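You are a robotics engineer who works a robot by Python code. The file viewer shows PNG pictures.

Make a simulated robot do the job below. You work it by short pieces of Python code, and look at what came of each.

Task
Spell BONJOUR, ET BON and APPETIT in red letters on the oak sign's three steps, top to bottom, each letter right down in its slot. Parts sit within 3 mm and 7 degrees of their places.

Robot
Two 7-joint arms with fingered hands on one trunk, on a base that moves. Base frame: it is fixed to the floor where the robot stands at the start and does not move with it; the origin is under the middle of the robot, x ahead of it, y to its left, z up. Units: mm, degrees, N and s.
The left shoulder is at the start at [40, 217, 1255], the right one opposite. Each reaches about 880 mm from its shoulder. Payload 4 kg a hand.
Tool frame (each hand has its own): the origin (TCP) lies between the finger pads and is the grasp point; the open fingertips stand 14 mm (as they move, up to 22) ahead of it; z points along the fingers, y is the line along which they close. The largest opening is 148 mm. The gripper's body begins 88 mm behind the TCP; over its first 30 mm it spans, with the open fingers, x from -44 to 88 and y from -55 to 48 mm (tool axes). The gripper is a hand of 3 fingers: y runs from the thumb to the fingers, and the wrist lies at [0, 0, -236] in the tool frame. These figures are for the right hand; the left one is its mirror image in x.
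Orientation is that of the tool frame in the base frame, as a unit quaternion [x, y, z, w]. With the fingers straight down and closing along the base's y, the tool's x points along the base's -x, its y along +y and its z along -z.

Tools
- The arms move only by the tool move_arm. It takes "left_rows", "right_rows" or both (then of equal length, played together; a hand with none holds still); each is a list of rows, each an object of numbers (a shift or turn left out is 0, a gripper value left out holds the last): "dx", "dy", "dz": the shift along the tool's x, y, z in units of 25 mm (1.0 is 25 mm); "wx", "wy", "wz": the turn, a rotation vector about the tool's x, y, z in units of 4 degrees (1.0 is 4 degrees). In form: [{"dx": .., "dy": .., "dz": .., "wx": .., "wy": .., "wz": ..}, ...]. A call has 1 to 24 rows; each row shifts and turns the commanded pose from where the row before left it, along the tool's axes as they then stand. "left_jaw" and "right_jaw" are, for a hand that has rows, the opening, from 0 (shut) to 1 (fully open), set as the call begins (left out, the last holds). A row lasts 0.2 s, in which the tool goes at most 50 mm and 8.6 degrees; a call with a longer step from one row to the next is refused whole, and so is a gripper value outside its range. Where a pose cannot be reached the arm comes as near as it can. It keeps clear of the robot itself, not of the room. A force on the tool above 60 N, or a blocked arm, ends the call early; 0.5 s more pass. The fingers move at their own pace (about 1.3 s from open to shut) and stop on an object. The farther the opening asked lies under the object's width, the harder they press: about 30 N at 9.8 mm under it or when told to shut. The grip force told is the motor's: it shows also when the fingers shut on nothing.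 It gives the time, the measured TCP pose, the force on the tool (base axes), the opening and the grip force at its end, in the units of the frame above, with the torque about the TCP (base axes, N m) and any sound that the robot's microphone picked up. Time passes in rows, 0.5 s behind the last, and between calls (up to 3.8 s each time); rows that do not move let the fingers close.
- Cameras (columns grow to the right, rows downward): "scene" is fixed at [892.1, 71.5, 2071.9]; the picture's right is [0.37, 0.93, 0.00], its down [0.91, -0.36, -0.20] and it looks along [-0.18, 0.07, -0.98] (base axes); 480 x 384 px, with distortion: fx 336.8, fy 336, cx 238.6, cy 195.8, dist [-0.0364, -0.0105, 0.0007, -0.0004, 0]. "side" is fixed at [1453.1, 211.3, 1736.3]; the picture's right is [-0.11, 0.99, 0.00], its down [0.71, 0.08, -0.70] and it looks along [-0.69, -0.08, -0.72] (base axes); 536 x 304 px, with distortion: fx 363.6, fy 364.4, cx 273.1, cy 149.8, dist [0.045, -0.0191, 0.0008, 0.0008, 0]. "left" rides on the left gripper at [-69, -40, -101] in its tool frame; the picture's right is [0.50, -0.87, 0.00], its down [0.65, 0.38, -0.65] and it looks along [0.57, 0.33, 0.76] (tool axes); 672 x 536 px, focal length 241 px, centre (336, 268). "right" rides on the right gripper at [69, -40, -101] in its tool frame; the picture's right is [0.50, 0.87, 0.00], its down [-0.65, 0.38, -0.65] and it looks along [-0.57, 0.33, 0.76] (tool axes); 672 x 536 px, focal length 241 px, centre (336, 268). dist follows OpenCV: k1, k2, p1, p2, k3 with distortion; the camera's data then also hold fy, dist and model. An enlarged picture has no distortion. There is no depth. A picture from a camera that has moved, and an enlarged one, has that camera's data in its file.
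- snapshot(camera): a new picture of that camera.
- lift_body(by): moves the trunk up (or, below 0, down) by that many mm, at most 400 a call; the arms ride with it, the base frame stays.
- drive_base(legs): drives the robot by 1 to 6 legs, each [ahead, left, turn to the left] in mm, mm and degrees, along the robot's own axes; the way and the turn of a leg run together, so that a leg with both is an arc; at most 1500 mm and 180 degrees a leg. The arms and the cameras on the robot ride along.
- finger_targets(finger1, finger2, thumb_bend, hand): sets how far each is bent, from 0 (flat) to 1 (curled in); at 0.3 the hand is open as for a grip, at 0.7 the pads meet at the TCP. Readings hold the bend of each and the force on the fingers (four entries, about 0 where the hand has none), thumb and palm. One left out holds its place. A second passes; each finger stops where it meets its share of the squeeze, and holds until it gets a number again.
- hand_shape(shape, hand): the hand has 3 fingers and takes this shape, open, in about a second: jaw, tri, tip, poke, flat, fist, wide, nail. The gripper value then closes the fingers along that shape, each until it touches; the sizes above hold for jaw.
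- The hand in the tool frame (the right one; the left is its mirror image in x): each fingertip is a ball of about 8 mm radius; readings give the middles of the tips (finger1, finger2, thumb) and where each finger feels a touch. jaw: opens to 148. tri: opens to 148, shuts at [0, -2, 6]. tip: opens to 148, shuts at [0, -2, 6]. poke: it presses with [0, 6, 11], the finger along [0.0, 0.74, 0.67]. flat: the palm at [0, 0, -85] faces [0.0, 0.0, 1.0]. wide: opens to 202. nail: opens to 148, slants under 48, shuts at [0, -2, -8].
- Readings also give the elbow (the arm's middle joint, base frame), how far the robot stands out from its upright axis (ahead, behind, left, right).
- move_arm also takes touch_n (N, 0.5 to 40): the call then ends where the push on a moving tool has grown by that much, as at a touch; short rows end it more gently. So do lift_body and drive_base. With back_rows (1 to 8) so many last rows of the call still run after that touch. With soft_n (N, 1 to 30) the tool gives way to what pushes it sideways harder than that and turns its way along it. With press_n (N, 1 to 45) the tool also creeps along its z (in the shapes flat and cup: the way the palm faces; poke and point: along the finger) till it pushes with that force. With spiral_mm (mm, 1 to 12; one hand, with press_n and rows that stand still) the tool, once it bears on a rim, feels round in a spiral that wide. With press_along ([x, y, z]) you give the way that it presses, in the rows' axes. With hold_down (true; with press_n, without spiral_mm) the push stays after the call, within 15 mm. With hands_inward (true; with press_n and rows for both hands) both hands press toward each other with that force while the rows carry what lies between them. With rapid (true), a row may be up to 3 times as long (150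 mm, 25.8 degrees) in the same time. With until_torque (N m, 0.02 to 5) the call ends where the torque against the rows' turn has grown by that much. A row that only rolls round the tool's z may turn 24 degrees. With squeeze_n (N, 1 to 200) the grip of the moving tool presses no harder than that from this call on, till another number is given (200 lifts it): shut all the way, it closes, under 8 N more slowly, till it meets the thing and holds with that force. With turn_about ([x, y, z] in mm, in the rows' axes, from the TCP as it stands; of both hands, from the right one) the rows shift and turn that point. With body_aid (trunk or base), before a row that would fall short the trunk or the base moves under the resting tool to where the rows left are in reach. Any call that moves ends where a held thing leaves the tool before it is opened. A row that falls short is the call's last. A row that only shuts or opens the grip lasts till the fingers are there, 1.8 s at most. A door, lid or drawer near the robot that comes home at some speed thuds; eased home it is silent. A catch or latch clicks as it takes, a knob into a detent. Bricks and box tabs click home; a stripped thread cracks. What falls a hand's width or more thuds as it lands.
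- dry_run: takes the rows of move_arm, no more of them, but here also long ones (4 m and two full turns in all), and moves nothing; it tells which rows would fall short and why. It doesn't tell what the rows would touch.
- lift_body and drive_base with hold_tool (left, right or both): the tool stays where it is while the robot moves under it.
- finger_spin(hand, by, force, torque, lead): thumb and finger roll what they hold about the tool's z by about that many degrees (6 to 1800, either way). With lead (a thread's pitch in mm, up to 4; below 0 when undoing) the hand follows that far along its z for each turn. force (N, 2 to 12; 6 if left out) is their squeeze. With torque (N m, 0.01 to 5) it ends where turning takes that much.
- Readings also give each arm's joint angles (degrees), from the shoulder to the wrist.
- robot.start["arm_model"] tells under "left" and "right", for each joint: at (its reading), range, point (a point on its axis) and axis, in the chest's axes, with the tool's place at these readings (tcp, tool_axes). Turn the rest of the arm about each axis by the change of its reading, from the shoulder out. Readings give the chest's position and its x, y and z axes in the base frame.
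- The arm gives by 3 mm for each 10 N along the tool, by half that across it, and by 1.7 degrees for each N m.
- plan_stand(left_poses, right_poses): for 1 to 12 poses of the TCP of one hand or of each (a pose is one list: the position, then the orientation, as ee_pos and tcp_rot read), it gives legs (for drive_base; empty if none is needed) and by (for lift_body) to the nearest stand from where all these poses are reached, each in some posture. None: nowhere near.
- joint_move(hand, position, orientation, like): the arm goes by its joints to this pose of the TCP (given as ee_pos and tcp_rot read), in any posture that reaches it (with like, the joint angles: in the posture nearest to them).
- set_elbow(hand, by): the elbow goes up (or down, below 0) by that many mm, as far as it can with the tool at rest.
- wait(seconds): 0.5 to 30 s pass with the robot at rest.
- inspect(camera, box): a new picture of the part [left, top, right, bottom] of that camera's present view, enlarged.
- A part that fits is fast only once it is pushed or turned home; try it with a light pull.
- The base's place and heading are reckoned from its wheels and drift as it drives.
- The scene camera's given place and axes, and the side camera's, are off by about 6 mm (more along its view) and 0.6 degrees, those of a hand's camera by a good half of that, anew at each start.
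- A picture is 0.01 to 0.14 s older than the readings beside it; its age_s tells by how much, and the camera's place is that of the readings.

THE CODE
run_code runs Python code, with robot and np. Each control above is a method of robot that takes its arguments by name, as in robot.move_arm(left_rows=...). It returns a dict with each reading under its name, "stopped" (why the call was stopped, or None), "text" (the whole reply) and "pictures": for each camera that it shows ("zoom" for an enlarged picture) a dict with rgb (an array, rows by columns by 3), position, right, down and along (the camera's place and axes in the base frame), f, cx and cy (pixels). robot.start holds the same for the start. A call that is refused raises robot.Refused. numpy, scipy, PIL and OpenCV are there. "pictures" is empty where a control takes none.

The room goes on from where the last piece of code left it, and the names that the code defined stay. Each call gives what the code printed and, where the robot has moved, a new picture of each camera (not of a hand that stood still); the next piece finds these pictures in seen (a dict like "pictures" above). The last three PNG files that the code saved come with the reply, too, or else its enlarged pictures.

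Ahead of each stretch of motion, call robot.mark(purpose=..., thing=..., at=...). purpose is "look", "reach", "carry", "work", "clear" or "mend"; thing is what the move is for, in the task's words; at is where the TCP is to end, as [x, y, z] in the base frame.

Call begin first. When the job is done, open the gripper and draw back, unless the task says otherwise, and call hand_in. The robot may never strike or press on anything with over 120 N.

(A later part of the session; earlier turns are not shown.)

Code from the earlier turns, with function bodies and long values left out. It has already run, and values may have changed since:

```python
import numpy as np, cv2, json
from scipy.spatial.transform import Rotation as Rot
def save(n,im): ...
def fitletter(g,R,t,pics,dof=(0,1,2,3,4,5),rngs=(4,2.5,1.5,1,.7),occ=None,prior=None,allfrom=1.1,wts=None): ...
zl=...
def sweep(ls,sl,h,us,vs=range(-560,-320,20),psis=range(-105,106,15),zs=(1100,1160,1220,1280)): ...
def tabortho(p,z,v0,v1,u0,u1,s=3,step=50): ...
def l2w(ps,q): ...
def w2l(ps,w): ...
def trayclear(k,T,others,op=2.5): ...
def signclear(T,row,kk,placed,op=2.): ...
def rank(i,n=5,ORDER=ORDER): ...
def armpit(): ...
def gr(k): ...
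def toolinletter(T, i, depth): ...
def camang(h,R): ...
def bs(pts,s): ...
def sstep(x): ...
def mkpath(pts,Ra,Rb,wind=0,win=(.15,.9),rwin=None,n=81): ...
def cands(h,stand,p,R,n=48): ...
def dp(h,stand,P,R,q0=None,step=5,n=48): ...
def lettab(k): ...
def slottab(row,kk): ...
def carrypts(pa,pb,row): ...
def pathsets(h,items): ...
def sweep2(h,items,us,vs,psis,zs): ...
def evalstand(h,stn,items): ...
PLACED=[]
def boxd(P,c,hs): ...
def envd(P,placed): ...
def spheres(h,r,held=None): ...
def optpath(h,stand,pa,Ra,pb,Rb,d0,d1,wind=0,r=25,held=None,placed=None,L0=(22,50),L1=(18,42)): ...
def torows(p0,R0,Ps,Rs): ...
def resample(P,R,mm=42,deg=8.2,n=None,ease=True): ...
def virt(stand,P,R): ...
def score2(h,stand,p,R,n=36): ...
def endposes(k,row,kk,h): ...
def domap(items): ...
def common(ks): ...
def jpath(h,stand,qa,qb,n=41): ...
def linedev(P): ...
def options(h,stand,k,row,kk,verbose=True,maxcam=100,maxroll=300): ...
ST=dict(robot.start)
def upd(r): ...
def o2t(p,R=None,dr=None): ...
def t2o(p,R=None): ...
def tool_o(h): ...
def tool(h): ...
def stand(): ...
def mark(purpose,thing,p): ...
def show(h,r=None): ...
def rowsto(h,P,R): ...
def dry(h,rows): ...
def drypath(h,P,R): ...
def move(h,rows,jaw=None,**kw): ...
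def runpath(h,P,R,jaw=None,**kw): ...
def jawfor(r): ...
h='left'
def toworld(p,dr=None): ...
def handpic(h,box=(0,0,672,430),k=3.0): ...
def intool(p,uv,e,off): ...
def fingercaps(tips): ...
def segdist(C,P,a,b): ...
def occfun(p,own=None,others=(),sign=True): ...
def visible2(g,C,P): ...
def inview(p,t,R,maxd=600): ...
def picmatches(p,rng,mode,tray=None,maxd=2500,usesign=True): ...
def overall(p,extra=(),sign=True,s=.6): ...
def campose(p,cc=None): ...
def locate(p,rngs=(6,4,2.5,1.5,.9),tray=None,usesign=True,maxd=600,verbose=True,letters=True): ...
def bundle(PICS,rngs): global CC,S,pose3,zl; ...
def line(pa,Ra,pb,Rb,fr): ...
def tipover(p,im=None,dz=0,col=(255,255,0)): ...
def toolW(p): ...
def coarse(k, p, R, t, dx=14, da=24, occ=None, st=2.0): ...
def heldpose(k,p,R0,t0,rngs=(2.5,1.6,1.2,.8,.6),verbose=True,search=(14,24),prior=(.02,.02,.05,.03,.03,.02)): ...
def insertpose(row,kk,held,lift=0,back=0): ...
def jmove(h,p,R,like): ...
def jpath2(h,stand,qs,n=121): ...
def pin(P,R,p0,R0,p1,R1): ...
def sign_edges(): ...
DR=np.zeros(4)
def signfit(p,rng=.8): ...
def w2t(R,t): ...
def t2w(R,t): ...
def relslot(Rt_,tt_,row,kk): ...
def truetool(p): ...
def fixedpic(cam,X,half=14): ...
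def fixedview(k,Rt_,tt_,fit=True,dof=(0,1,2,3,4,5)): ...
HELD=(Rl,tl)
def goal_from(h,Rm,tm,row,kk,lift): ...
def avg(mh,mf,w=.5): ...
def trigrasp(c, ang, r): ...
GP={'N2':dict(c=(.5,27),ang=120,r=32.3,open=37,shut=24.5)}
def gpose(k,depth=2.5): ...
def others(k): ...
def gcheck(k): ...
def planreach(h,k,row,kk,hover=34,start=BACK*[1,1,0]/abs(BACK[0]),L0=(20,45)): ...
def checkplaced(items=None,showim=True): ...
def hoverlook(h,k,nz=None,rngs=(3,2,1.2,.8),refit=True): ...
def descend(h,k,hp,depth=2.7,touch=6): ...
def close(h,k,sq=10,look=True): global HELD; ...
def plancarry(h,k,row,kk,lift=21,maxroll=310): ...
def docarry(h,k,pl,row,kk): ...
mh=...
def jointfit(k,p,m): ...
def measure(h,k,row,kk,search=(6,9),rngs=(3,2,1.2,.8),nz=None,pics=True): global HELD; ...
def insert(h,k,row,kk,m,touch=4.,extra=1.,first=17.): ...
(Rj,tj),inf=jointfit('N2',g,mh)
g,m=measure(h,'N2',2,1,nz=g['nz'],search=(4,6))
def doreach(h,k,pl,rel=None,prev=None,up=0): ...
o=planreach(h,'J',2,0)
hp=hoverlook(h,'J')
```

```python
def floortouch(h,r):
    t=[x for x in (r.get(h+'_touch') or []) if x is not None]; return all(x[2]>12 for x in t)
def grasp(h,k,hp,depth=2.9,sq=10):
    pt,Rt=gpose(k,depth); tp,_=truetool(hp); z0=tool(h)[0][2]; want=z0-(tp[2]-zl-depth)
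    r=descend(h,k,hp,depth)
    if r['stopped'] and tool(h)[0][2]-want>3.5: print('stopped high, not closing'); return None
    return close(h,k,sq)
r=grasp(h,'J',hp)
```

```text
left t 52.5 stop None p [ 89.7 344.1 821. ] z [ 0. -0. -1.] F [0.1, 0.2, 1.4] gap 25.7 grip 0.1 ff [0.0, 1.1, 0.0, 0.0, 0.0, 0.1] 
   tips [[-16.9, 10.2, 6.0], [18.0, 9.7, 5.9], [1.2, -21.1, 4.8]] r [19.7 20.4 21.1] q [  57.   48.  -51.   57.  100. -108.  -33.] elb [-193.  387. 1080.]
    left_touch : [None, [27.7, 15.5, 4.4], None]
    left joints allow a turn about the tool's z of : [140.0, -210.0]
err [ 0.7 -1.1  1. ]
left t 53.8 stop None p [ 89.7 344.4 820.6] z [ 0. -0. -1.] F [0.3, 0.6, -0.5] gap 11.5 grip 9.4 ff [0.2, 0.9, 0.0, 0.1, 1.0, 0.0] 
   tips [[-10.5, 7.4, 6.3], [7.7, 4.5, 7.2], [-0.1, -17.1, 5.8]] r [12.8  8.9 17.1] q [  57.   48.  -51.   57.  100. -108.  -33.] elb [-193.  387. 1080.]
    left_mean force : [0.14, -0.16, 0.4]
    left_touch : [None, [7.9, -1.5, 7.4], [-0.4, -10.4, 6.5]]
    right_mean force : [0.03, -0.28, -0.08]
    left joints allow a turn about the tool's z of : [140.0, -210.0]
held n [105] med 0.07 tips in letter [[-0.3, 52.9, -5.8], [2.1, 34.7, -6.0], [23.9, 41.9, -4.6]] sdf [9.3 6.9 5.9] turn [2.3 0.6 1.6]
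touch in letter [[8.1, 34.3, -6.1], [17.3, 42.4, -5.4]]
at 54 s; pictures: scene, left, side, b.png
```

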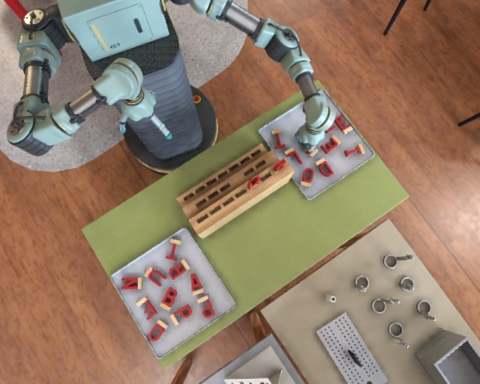

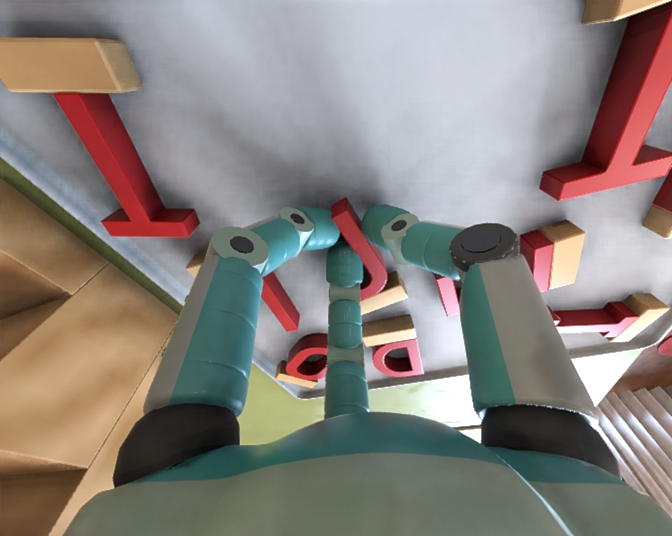

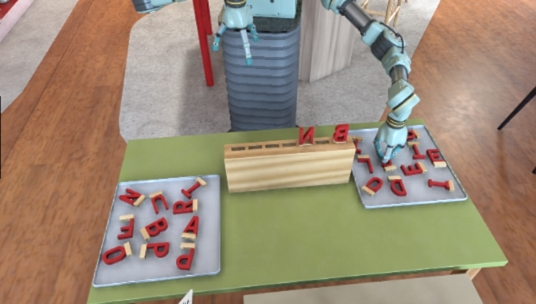

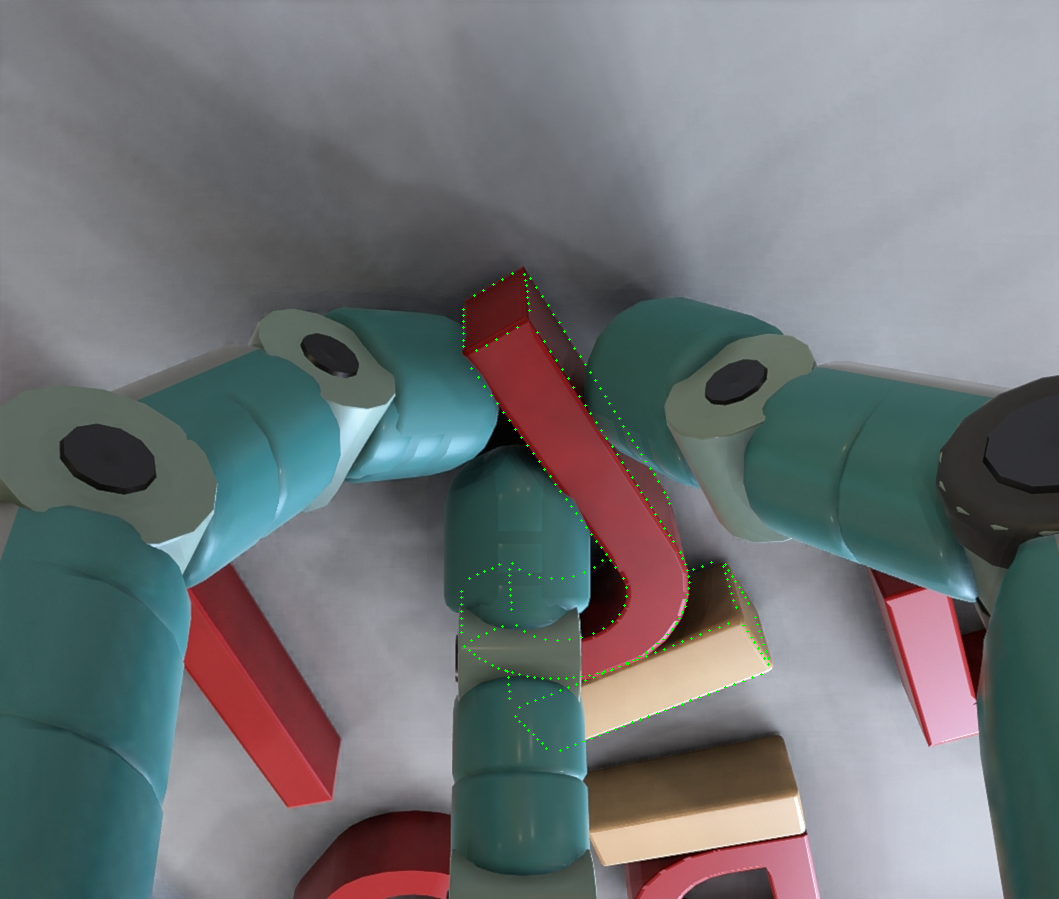

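```python
print(ST['left_bend'])
r=move(h,[{}],jaw=0,squeeze_n=18); show(h,r); print(ST['left_bend'])
g=handpic(h,(215,130,480,355),4); g['dr']=DR.copy(); Rl,tl,im=heldpose('J',g,*HELD,search=(6,9)); HELD=(Rl,tl); save('b',im)
```

```text
[0.67, 0.69, 0.65]
left t 54.4 stop None p [ 89.7 344.4 820.5] z [ 0. -0. -1.] F [-0.2, -0.1, 0.1] gap 12.4 grip 18.0 ff [0.0, 0.0, 0.0, 0.0, 15.6, 0.0] 
   tips [[-5.4, 5.3, 2.9], [4.9, 5.4, 3.7], [0.2, -14.5, 5.5]] r [ 7.6  7.3 14.5] q [  57.   48.  -51.   57.  100. -108.  -33.] elb [-193.  387. 1080.]
    left_mean force : [0.07, 0.07, 0.1]
    left_touch : [None, None, [0.1, -9.5, 5.0]]
    right_mean force : [0.05, 0.08, 0.0]
    left joints allow a turn about the tool's z of : [140.0, -210.0]
[0.71, 0.71, 0.65]
held n [115] med 0.16 tips in letter [[2.3, 47.2, -3.2], [2.4, 36.9, -3.6], [22.3, 41.8, -4.1]] sdf [6.7 6.6 4.3] turn [ 0.3  3.6 -2.4]
at 54 s; pictures: scene, side, b.png
```

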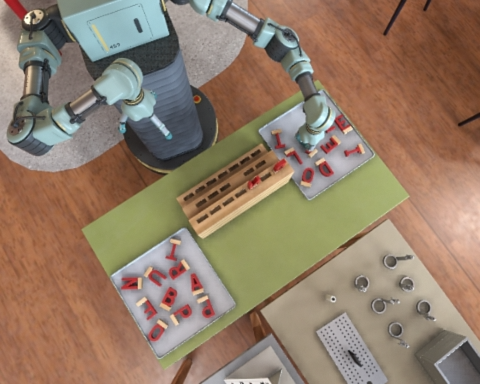

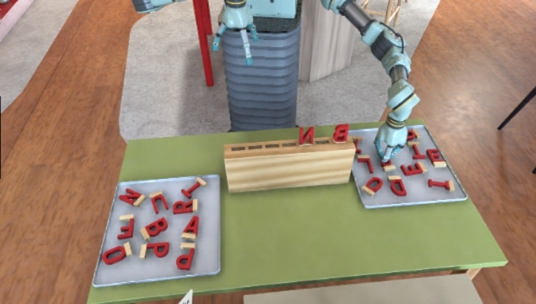

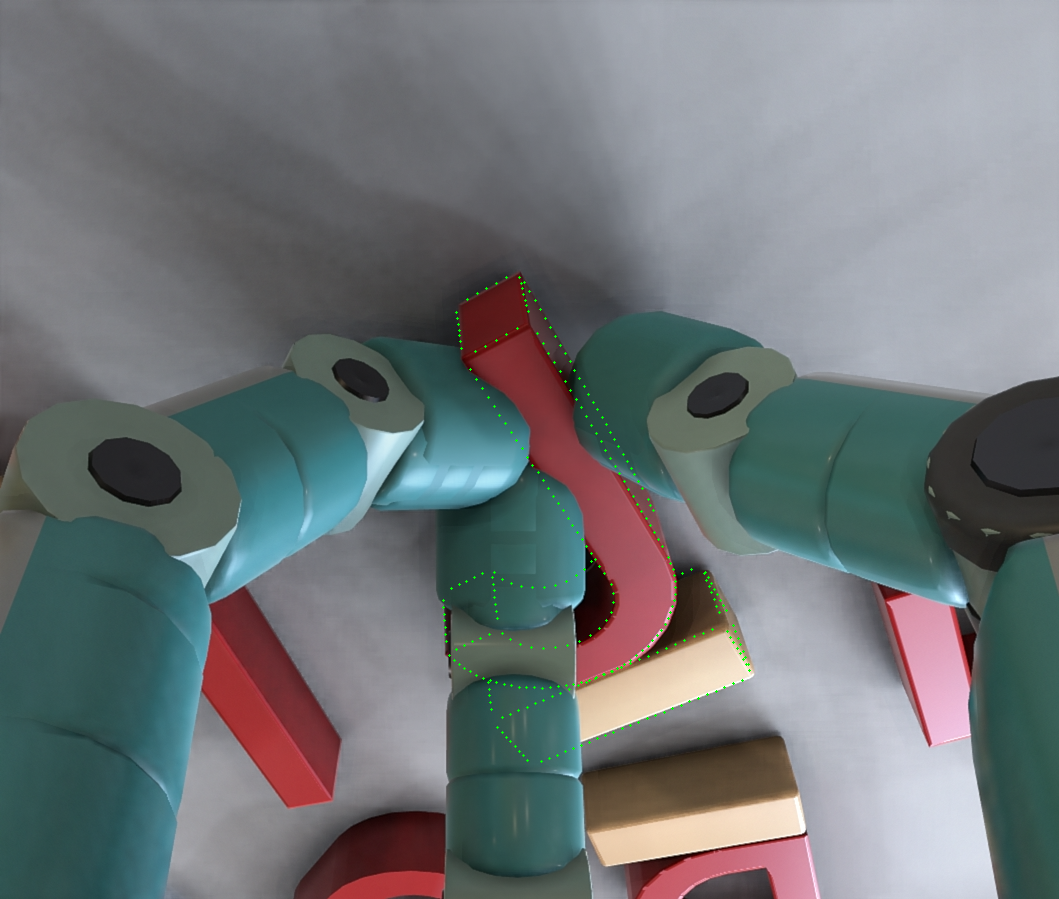

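```python
pl=plancarry(h,'J',2,0,lift=23)
if pl:
    r=docarry(h,'J',pl,2,0); g,m=measure(h,'J',2,0,search=(8,12))
```

```text
carry roll 192 len 476 m 22 jump 9 viol 1 [  63.   32.  -84.  106.    8.  -98. -148.] dry: None
rows 29 err [-4.  -1.8 -1.1] [ 0.12 -0.16  0.15]
left t 61.8 stop None p [ 130.    -9.3 1024.9] z [ 1.   -0.07 -0.04] F [0.8, -0.2, -0.4] gap 12.3 grip 18.1 ff [0.0, 0.1, 0.0, 0.0, 15.7, 0.0] 
   tips [[-5.4, 5.3, 2.9], [4.9, 5.4, 3.7], [0.2, -14.5, 5.5]] r [ 7.6  7.3 14.5] q [  69.   32.  -93.  108.   12. -103. -140.] elb [-139.  281. 1084.]
    left_touch : [None, None, [-0.2, -10.1, 4.9]]
    left joints allow a turn about the tool's z of : [80.0, -230.0]
held n [78] med 0.21 tips in letter [[4.8, 34.3, -2.4], [-0.7, 26.7, -6.6], [18.7, 21.5, -10.9]] sdf [4.2 9.7 0.7] turn [-26.7 -10.2  31.4]
locate [ 0.11 -0.98 -0.31  0.05  0.01  0.04] med 0.153 [('P1', 292), ('A', 16), ('P2', 167)] 241
hand cam (array([-25.64, -24.2 ,  43.24]), array([-31.29,  26.46, -10.15]))
joint    (array([-27.43, -25.7 ,  44.64]), array([-34.07,  27.86, -15.38])) [86, 30, 18] 0.32
at 62 s; pictures: scene, left, side, a.png, b.png
```

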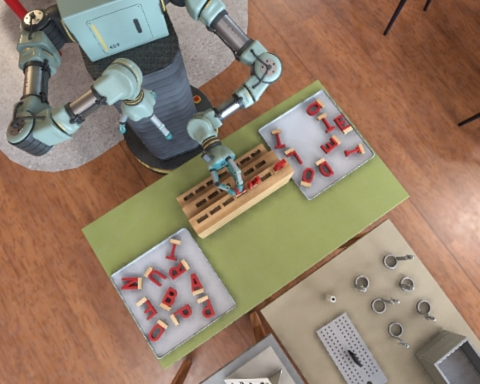

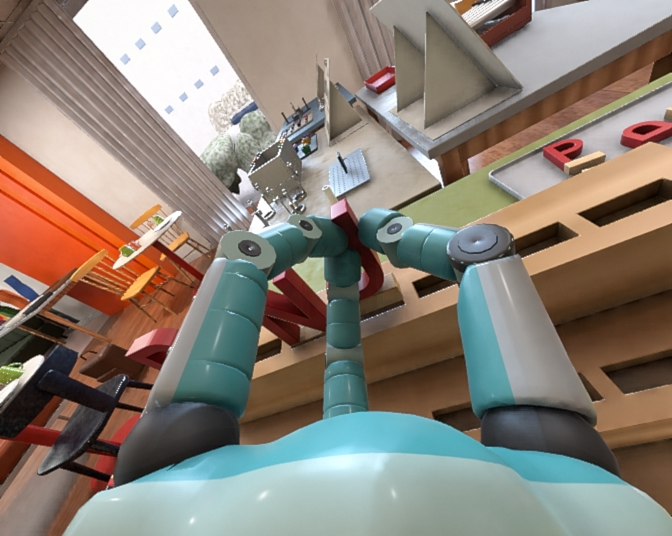

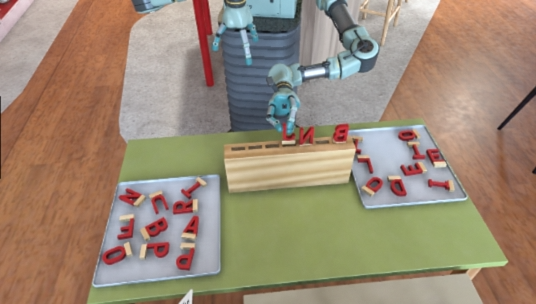

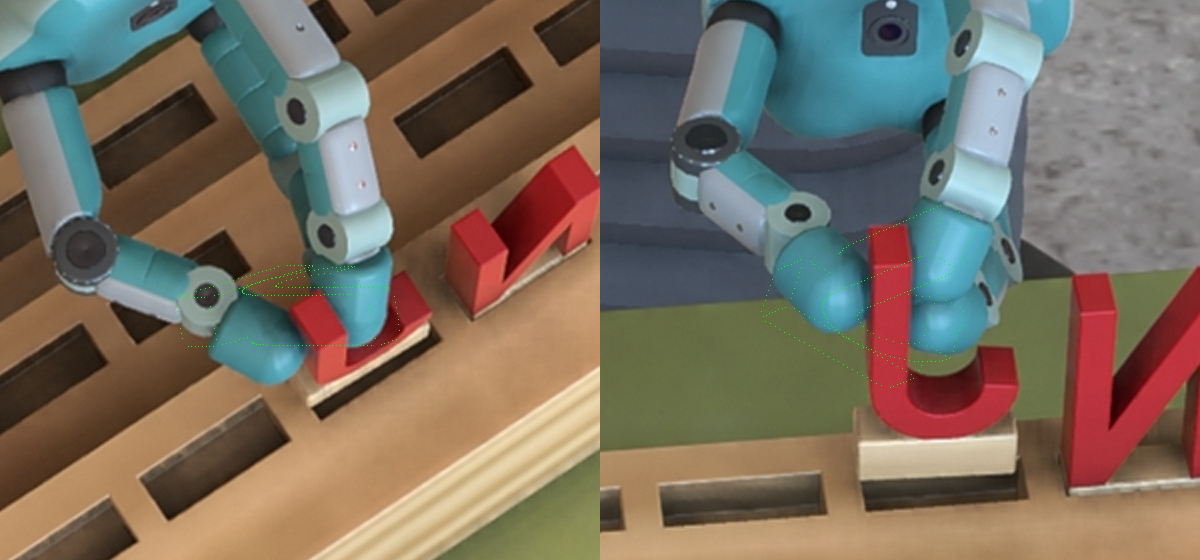

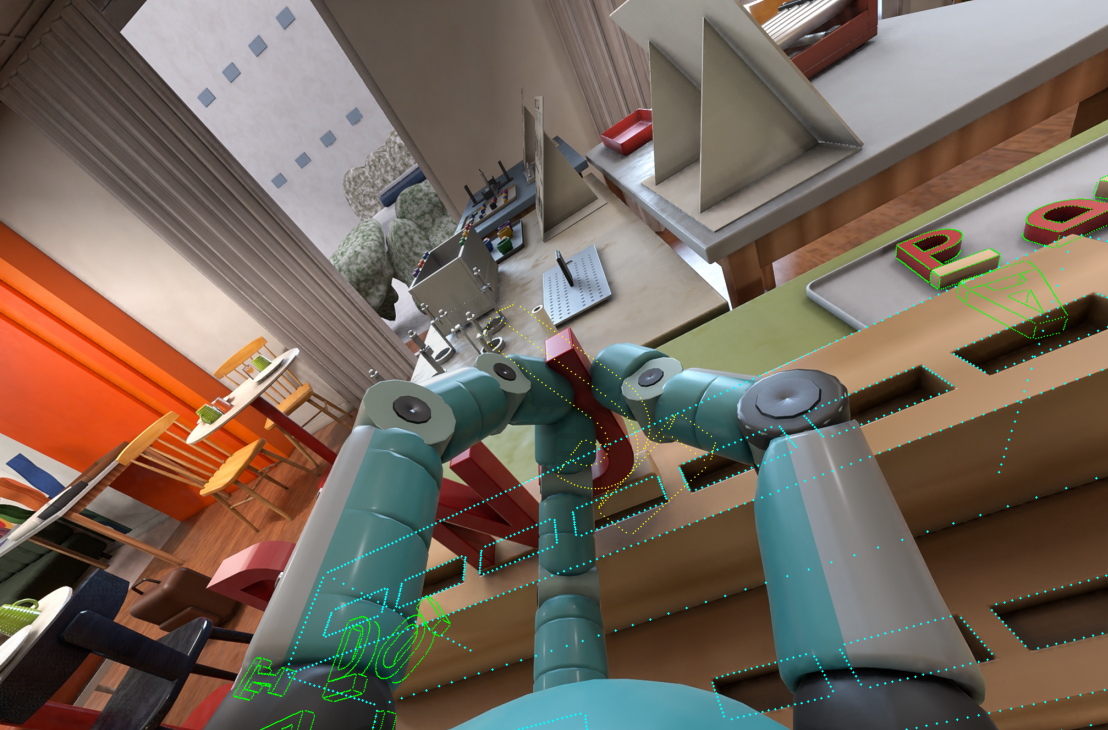

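```python
def jointfit(k,p,m,rngs=(2,1.2,.8,.7),hand=True):
    R,t=t2w(*m); ps=[fixedpic(c,t+R@[0,15,0]) for c in('scene','side')]
    tp,tR=truetool(p); tRw,tpw=t2w(tR,tp); o=occfun(dict(tool=(tpw,tRw),tips=p['tips'],dr=np.zeros(4)),None,[(k2,t2w(*slottab(r2,kk2))) for k2,r2,kk2 in PLACED],True)
    R,t,inf=fitletter(k[0],R,t,([p] if hand else [])+ps,rngs=rngs,occ=o,prior=(.05,.05,.05,.1,.1,.1),wts=[1.3,1,1][0 if hand else 1:]); return w2t(R,t),inf
def measure(h,k,row,kk,search=(6,9),rngs=(3,2,1.2,.8),nz=None,pics=True,p=None):
    global HELD
    if p is None:
        p=handpic(h,(0,0,672,536),3); p['dr']=DR.copy()
        if nz is not None: p['nz']=nz.copy()
        locate(p,rngs)
    tp,tR=truetool(p); c=[]; m0=(tR@HELD[0],tp+tR@HELD[1])
    Rl,tl,im=heldpose(k,p,*HELD,search=search)
    if Rot.from_matrix(Rl.T@HELD[0]).magnitude()<.35:
        m=(tR@Rl,tp+tR@tl); print('hand cam',relslot(*m,row,kk)); c.append(jointfit(k,p,m))
    c.append(jointfit(k,p,m0,rngs=(5,3.5,2.5,1.6,1.2,.8,.7)))
    for m,inf in c: print('joint   ',relslot(*m,row,kk),inf['n'],round(inf['med'],2))
    (Rj,tj),inf=max(c,key=lambda x:sum(x[1]['n'])*np.exp(-x[1]['med']*2)); HELD=(tR.T@Rj,tR.T@(tj-tp))
    if pics:
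        _,_,im2=fixedview(k,Rj,tj,False); save('a',im2); save('b',overall(p,[(k[0],)+t2w(Rj,tj)],s=.55)[:730])
    return p,(Rj,tj)
pt,Rt=gpose('J',1.5); HELD=(Rl,tl); print(((g['tips']-tl)@Rl).round(1))
g,m=measure(h,'J',2,0,search=None,p=g)
```

```text
[[ 2.3 47.2 -3.2]
 [ 2.4 36.9 -3.6]
 [22.3 41.8 -4.1]]
held n [83] med 0.07 tips in letter [[3.1, 50.9, -0.3], [3.2, 40.5, -0.7], [23.1, 45.7, -1.6]] sdf [5.9 5.8 5.1] turn [-0.  -1.1 -0.5]
hand cam (array([-0.48, -1.1 , 19.16]), array([ 0.69, -0.14, -1.02]))
joint    (array([-2.13, -2.47, 21.01]), array([-0.95,  0.56, -1.71])) [88, 113, 172] 0.17
joint    (array([-2.23, -2.47, 21.02]), array([-0.95,  0.62, -1.61])) [87, 113, 167] 0.17
at 62 s; pictures: a.png, b.png
```

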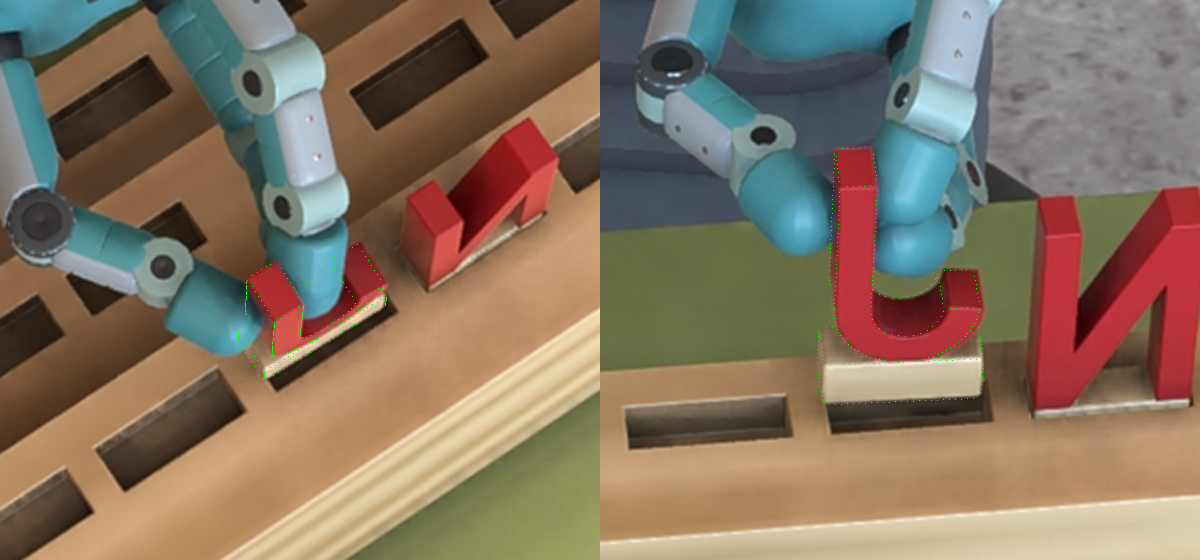

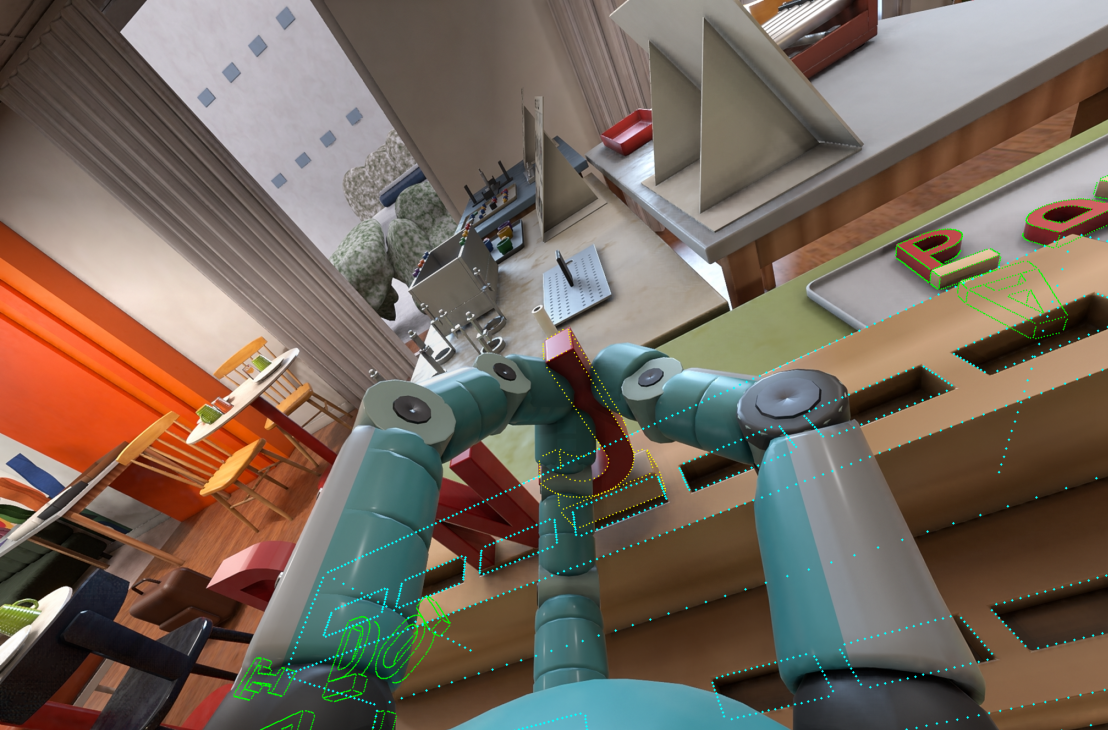

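```python
r=insert(h,'J',2,0,m); g,m=measure(h,'J',2,0,nz=g['nz'],search=None)
GP['O3']=dict(c=(0,57.7),ang=60,r=14.6,open=18.2,shut=8); gcheck('O3')
```

```text
left t 65.4 stop stopped in row 14 (left hand): the force on the tool changed by as much as was asked; the commanded pose now lies on the row's line, as far along as the tool got p [ 134.3   -6.4 1006.6] z [ 1.   -0.05 -0.03] F [-0.8, 0.3, 1.6] gap 12.3 grip 17.9 ff [0.1, 0.0, 0.0, 0.0, 16.3, 0.1] 
   tips [[-5.4, 5.3, 2.9], [4.9, 5.4, 3.7], [0.2, -14.5, 5.5]] r [ 7.6  7.3 14.5] q [  67.   31.  -94.  104.   10. -104. -139.] elb [-139.  274. 1074.]
    left_touch : [None, None, [0.3, -10.2, 4.4]]
    left joints allow a turn about the tool's z of : [80.0, -230.0]
    stopped in row 14 (left hand) : the force on the tool changed by as much as was asked; the commanded pose now lies on the row's line, as far along as the tool got
left to seat [2.5 1.7 0.9]
locate [ 0.16 -0.67 -0.59  0.1   0.09  0.21] med 0.134 [('P1', 239), ('P2', 45)] 233
held n [68] med 0.14 tips in letter [[-1.3, 50.2, -3.6], [-0.6, 39.9, -3.2], [18.5, 45.7, -8.0]] sdf [10.3  9.6  0.5] turn [ 5.4 -9.4 -4.6]
hand cam (array([6.01, 0.83, 2.19]), array([ 4.75, -5.38, -9.85]))
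joint    (array([1.52, 1.47, 2.29]), array([ 3.05, -1.68, -0.  ])) [44, 82, 97] 0.31
joint    (array([-0.16,  0.77,  1.89]), array([ 1.15,  0.85, -0.18])) [42, 85, 131] 0.25
O3 open tips [[15.8, 66.8], [0.0, 39.5], [-15.8, 66.8]] own [3.  3.1 3. ] tray [26.6 28.7 20.4]
at 65 s; pictures: scene, left, side, a.png, b.png
```

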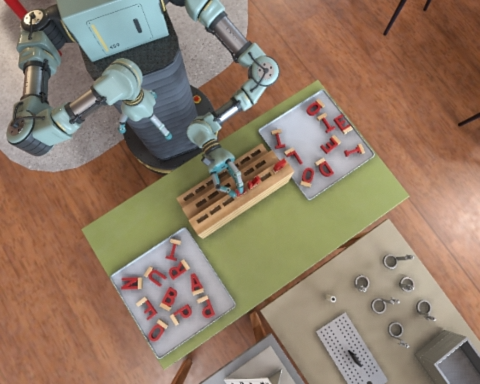

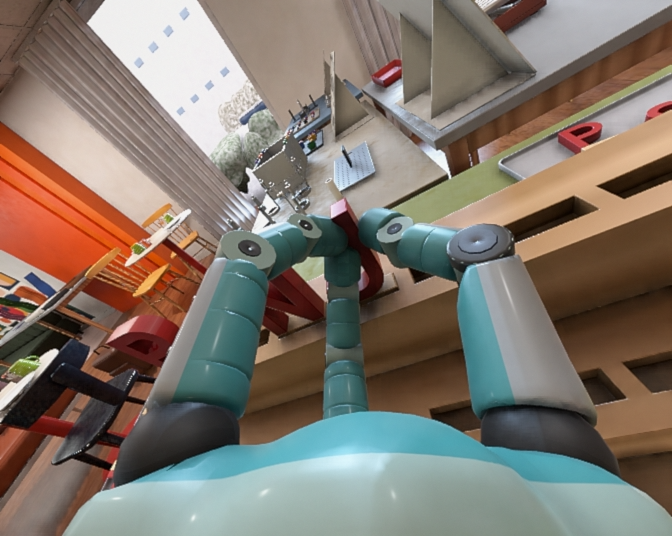

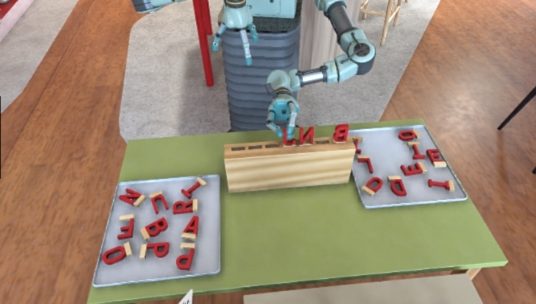

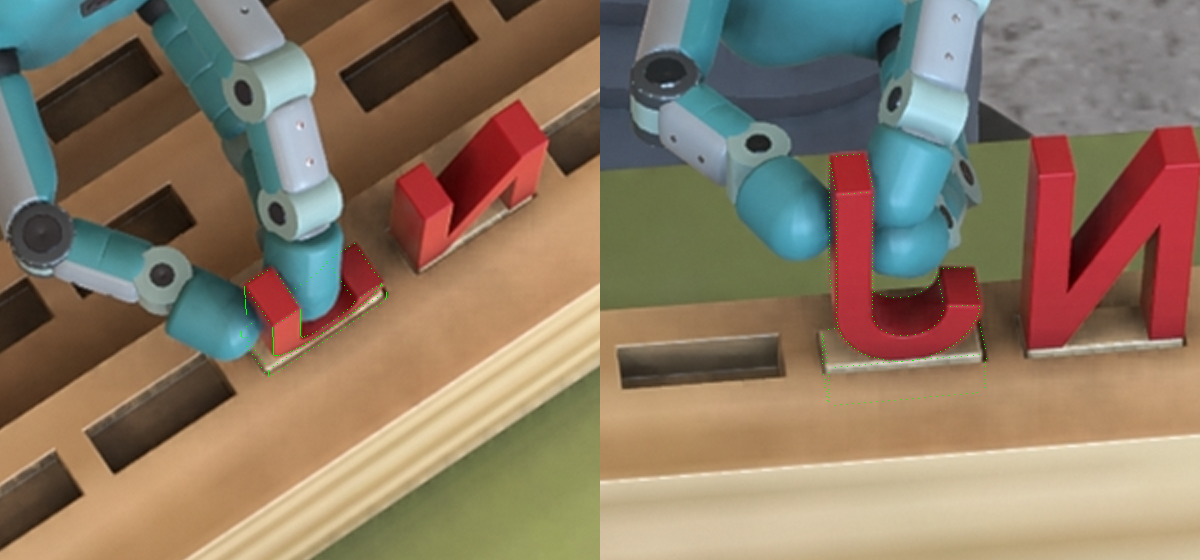

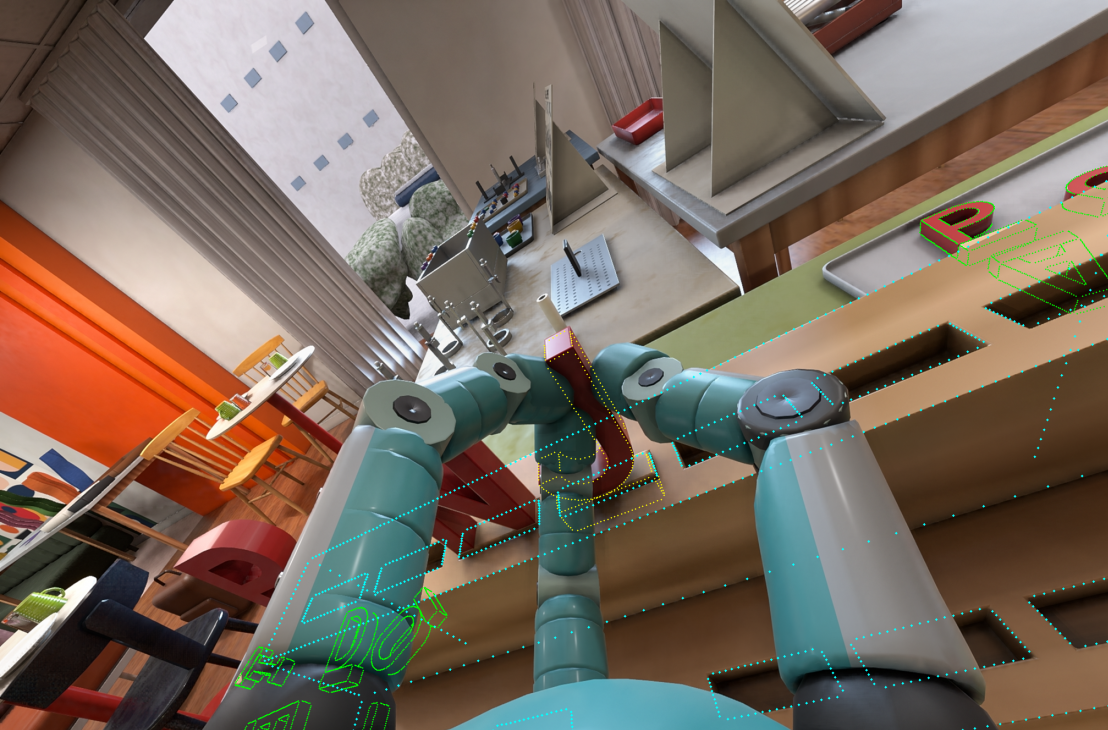

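```python
PLACED.append(('J',2,0)); o=planreach(h,'O3',2,2)
```

```text
cost 37116 | reach roll 49 m 14 jump 291 viol 3 [  29.   55.   -9.   78.  103. -134.   94.] | carry roll 277 m 21 jump 15 [  37.   38.  -48.  113.   -6.  -81. -145.]
cost 38512 | reach roll 49 m 14 jump 291 viol 3 [  29.   55.   -9.   78.  103. -134.   94.] | carry roll -82 m 7 jump 9 [ 20.  10.  -9. 113.  -8. -57. 164.]
cam 0 dry reach: row 9, 10, 11, 12, 13, 14, 15 (row 9: joint 3, 7 at its end (1 is at the shoulder); short by 26.0 mm and 5.0 degrees; another posture of the arm reaches the last pose; with body_aid the robot looks for a place from which the rows are in reach) | dry all: row 6, 7, 8, 9, 10, 11, 12, 13, 14, 15, 16, 17, 18, 19 (row 6: joint 3, 7 at its end (1 is at the shoulder); short by 14.0 mm and 3.0 degrees; another posture of the arm reaches the last pose; with body_aid the robot looks for a place from which the rows are in reach)
at 65 s; pictures: scene, side
```

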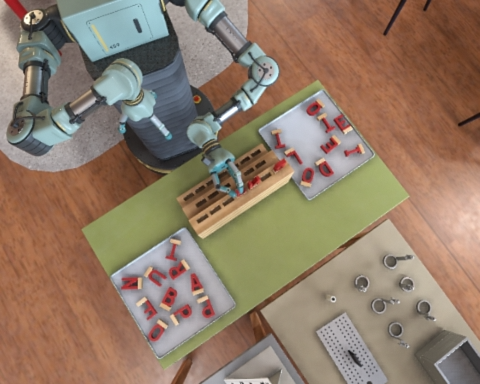

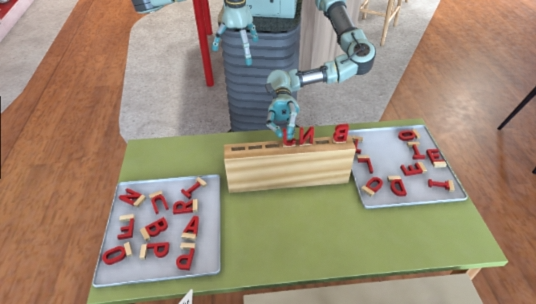

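```python
GP['O3']['ang']=-60; o=planreach(h,'O3',2,2)
```

```text
cost 4475 | reach roll -70 m 20 jump 9 viol 3 [  34.   63.  -25.   78.  106. -119. -150.] | carry roll -82 m 17 jump 9 [ 32.  34. -40. 113.  -8. -76. -33.]
cost 36517 | reach roll 289 m 12 jump 279 viol 3 [  29.   55.   -9.   78.  103. -134. -146.] | carry roll -82 m 19 jump 8 [ 32.  34. -40. 113.  -8. -76. -33.]
cost 39429 | reach roll -70 m 20 jump 9 viol 3 [  34.   63.  -25.   78.  106. -119. -150.] | carry roll 277 m 3 jump 276 [ 26.  25. -26. 113. -10. -68. -49.]
cam -120 dry reach: None | dry all: None
at 65 s; pictures: scene, side
```

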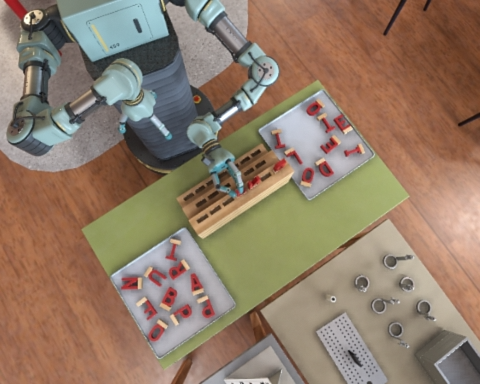

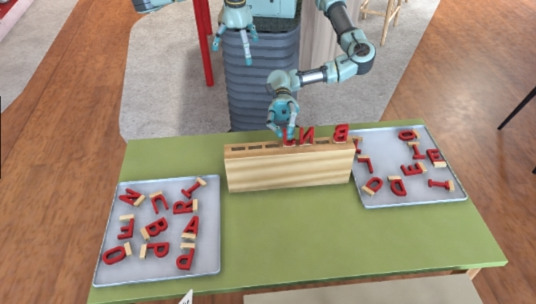

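```python
r=doreach(h,'O3',o[0][1],rel=18.5,prev='J',up=1); checkplaced(); hp=hoverlook(h,'O3')
```

```text
left t 70.5 stop None p [ -7.6 429.3 851.6] z [-0.   -0.01 -1.  ] F [0.3, 0.4, -0.3] gap 20.0 grip 0.1 ff [0.0, 0.0, 0.0, 0.0, 0.0, 0.1] 
   tips [[-15.8, 8.6, 5.9], [15.7, 9.4, 6.1], [-0.2, -18.2, 5.9]] r [18.  18.3 18.2] q [  63.   73.  -75.   80.  112.  -93. -156.] elb [-276.  491. 1153.]
    left joints allow a turn about the tool's z of : [10.0, -330.0]
err [-1.8 -2.  -1.7]
placed J [-0.1  0.8  1.8] [ 0.6 -0.5  0.1] [171, 172] 0.2
locate [-0.7   0.37 -0.13 -0.08 -0.03  0.07] med 0.133 [('L', 194), ('T2', 185), ('O3', 280)] 155
letter refit [280] [-0.03 -0.27  0.17] 0.15
true-read [-0.73  0.4   0.44] [-0.07  0.05 -0.07]
at 70 s; pictures: scene, left, side, c.png, a.png
```

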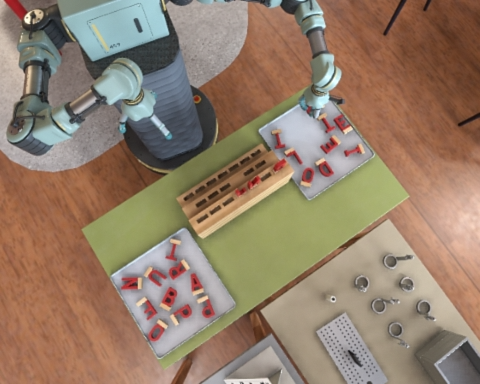

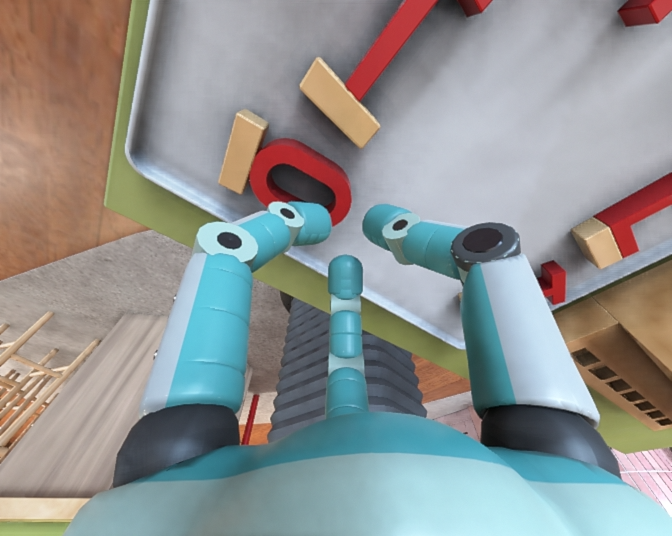

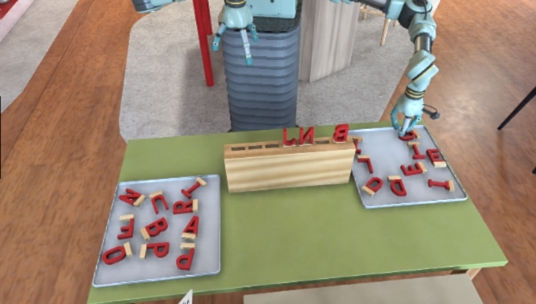

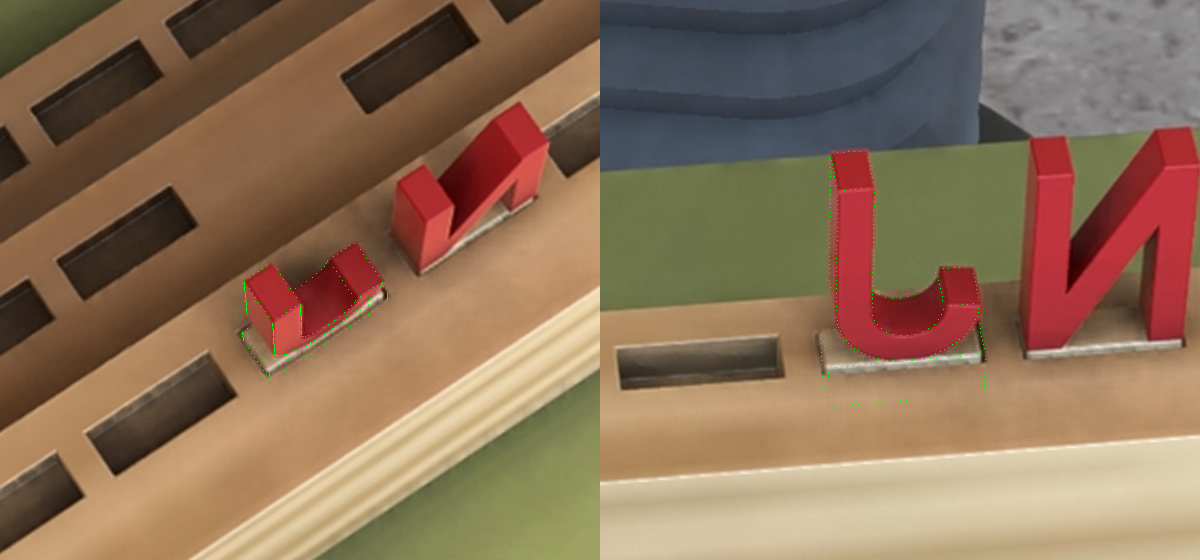

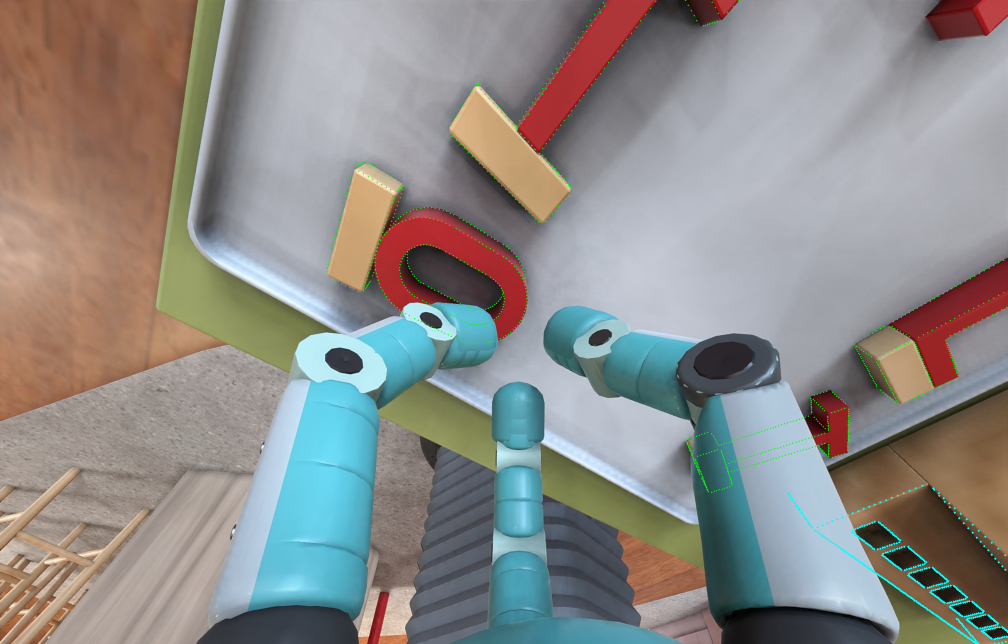

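```python
def close(h,k,sq=12,n=3,search=(10,15)):
    global HELD
    mark('work','letter '+k[0],tool(h)[0]); r=move(h,[{}]*n,jaw=max(0,jawfor(GP[k]['shut'])),squeeze_n=sq); show(h,r)
    g=handpic(h,(200,110,490,365),4); g['dr']=DR.copy(); pt,Rt=gpose(k,1.5)
    Rl,tl,im=heldpose(k,g,Rt.T,-Rt.T@pt,search=search,prior=(.03,.03,.3,.25,.25,.03)); HELD=(Rl,tl); save('b',im)
    if h+'_touch' in r and any(t is not None for t in r[h+'_touch']): print('touch in letter',((np.array([t for t in r[h+'_touch'] if t is not None])-tl)@Rl).round(1).tolist())
    return r
r=grasp(h,'O3',hp,sq=12)
```

```text
left t 72.6 stop None p [ -4.  432.  819.2] z [ 0.  0. -1.] F [0.0, 1.7, 0.8] gap 20.0 grip 0.1 ff [0.0, 0.0, 0.1, 0.0, 0.7, 0.0] 
   tips [[-15.8, 8.6, 5.9], [15.7, 9.4, 6.1], [-0.2, -18.2, 5.9]] r [18.  18.3 18.2] q [  62.   71.  -78.   77.  110.  -87. -159.] elb [-272.  487. 1142.]
    left_touch : [None, None, [1.8, -20.2, 13.9]]
    left joints allow a turn about the tool's z of : [10.0, -330.0]
err [ 1.1  0.8 -0.1]
left t 74.8 stop None p [ -3.5 431.7 819.3] z [ 0.  0. -1.] F [0.3, -0.3, 0.7] gap 10.6 grip 12.2 ff [14.5, 8.5, 0.1, 0.0, 7.2, 0.0] 
   tips [[-13.1, 6.7, 5.8], [7.6, 2.9, 4.3], [0.1, -9.7, 3.0]] r [14.7  8.1  9.7] q [  62.   71.  -78.   77.  110.  -87. -159.] elb [-272.  487. 1142.]
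    left_mean force : [0.06, 0.11, 0.7]
    left_touch : [[-9.1, 5.3, 6.2], [3.4, 3.4, 3.8], [-3.9, -6.6, 5.2]]
    right_mean force : [0.07, -0.1, -0.03]
    left joints allow a turn about the tool's z of : [10.0, -330.0]
held n [174] med 0.07 tips in letter [[-0.3, 42.7, -5.0], [5.3, 63.1, -4.2], [-9.3, 61.9, -3.0]] sdf [8.3 3.8 3.8] turn [ 2.2  0.4 -4.2]
touch in letter [[0.2, 46.9, -5.5], [3.9, 59.1, -3.5], [-8.2, 56.8, -5.0]]
at 75 s; pictures: scene, left, side, b.png
```

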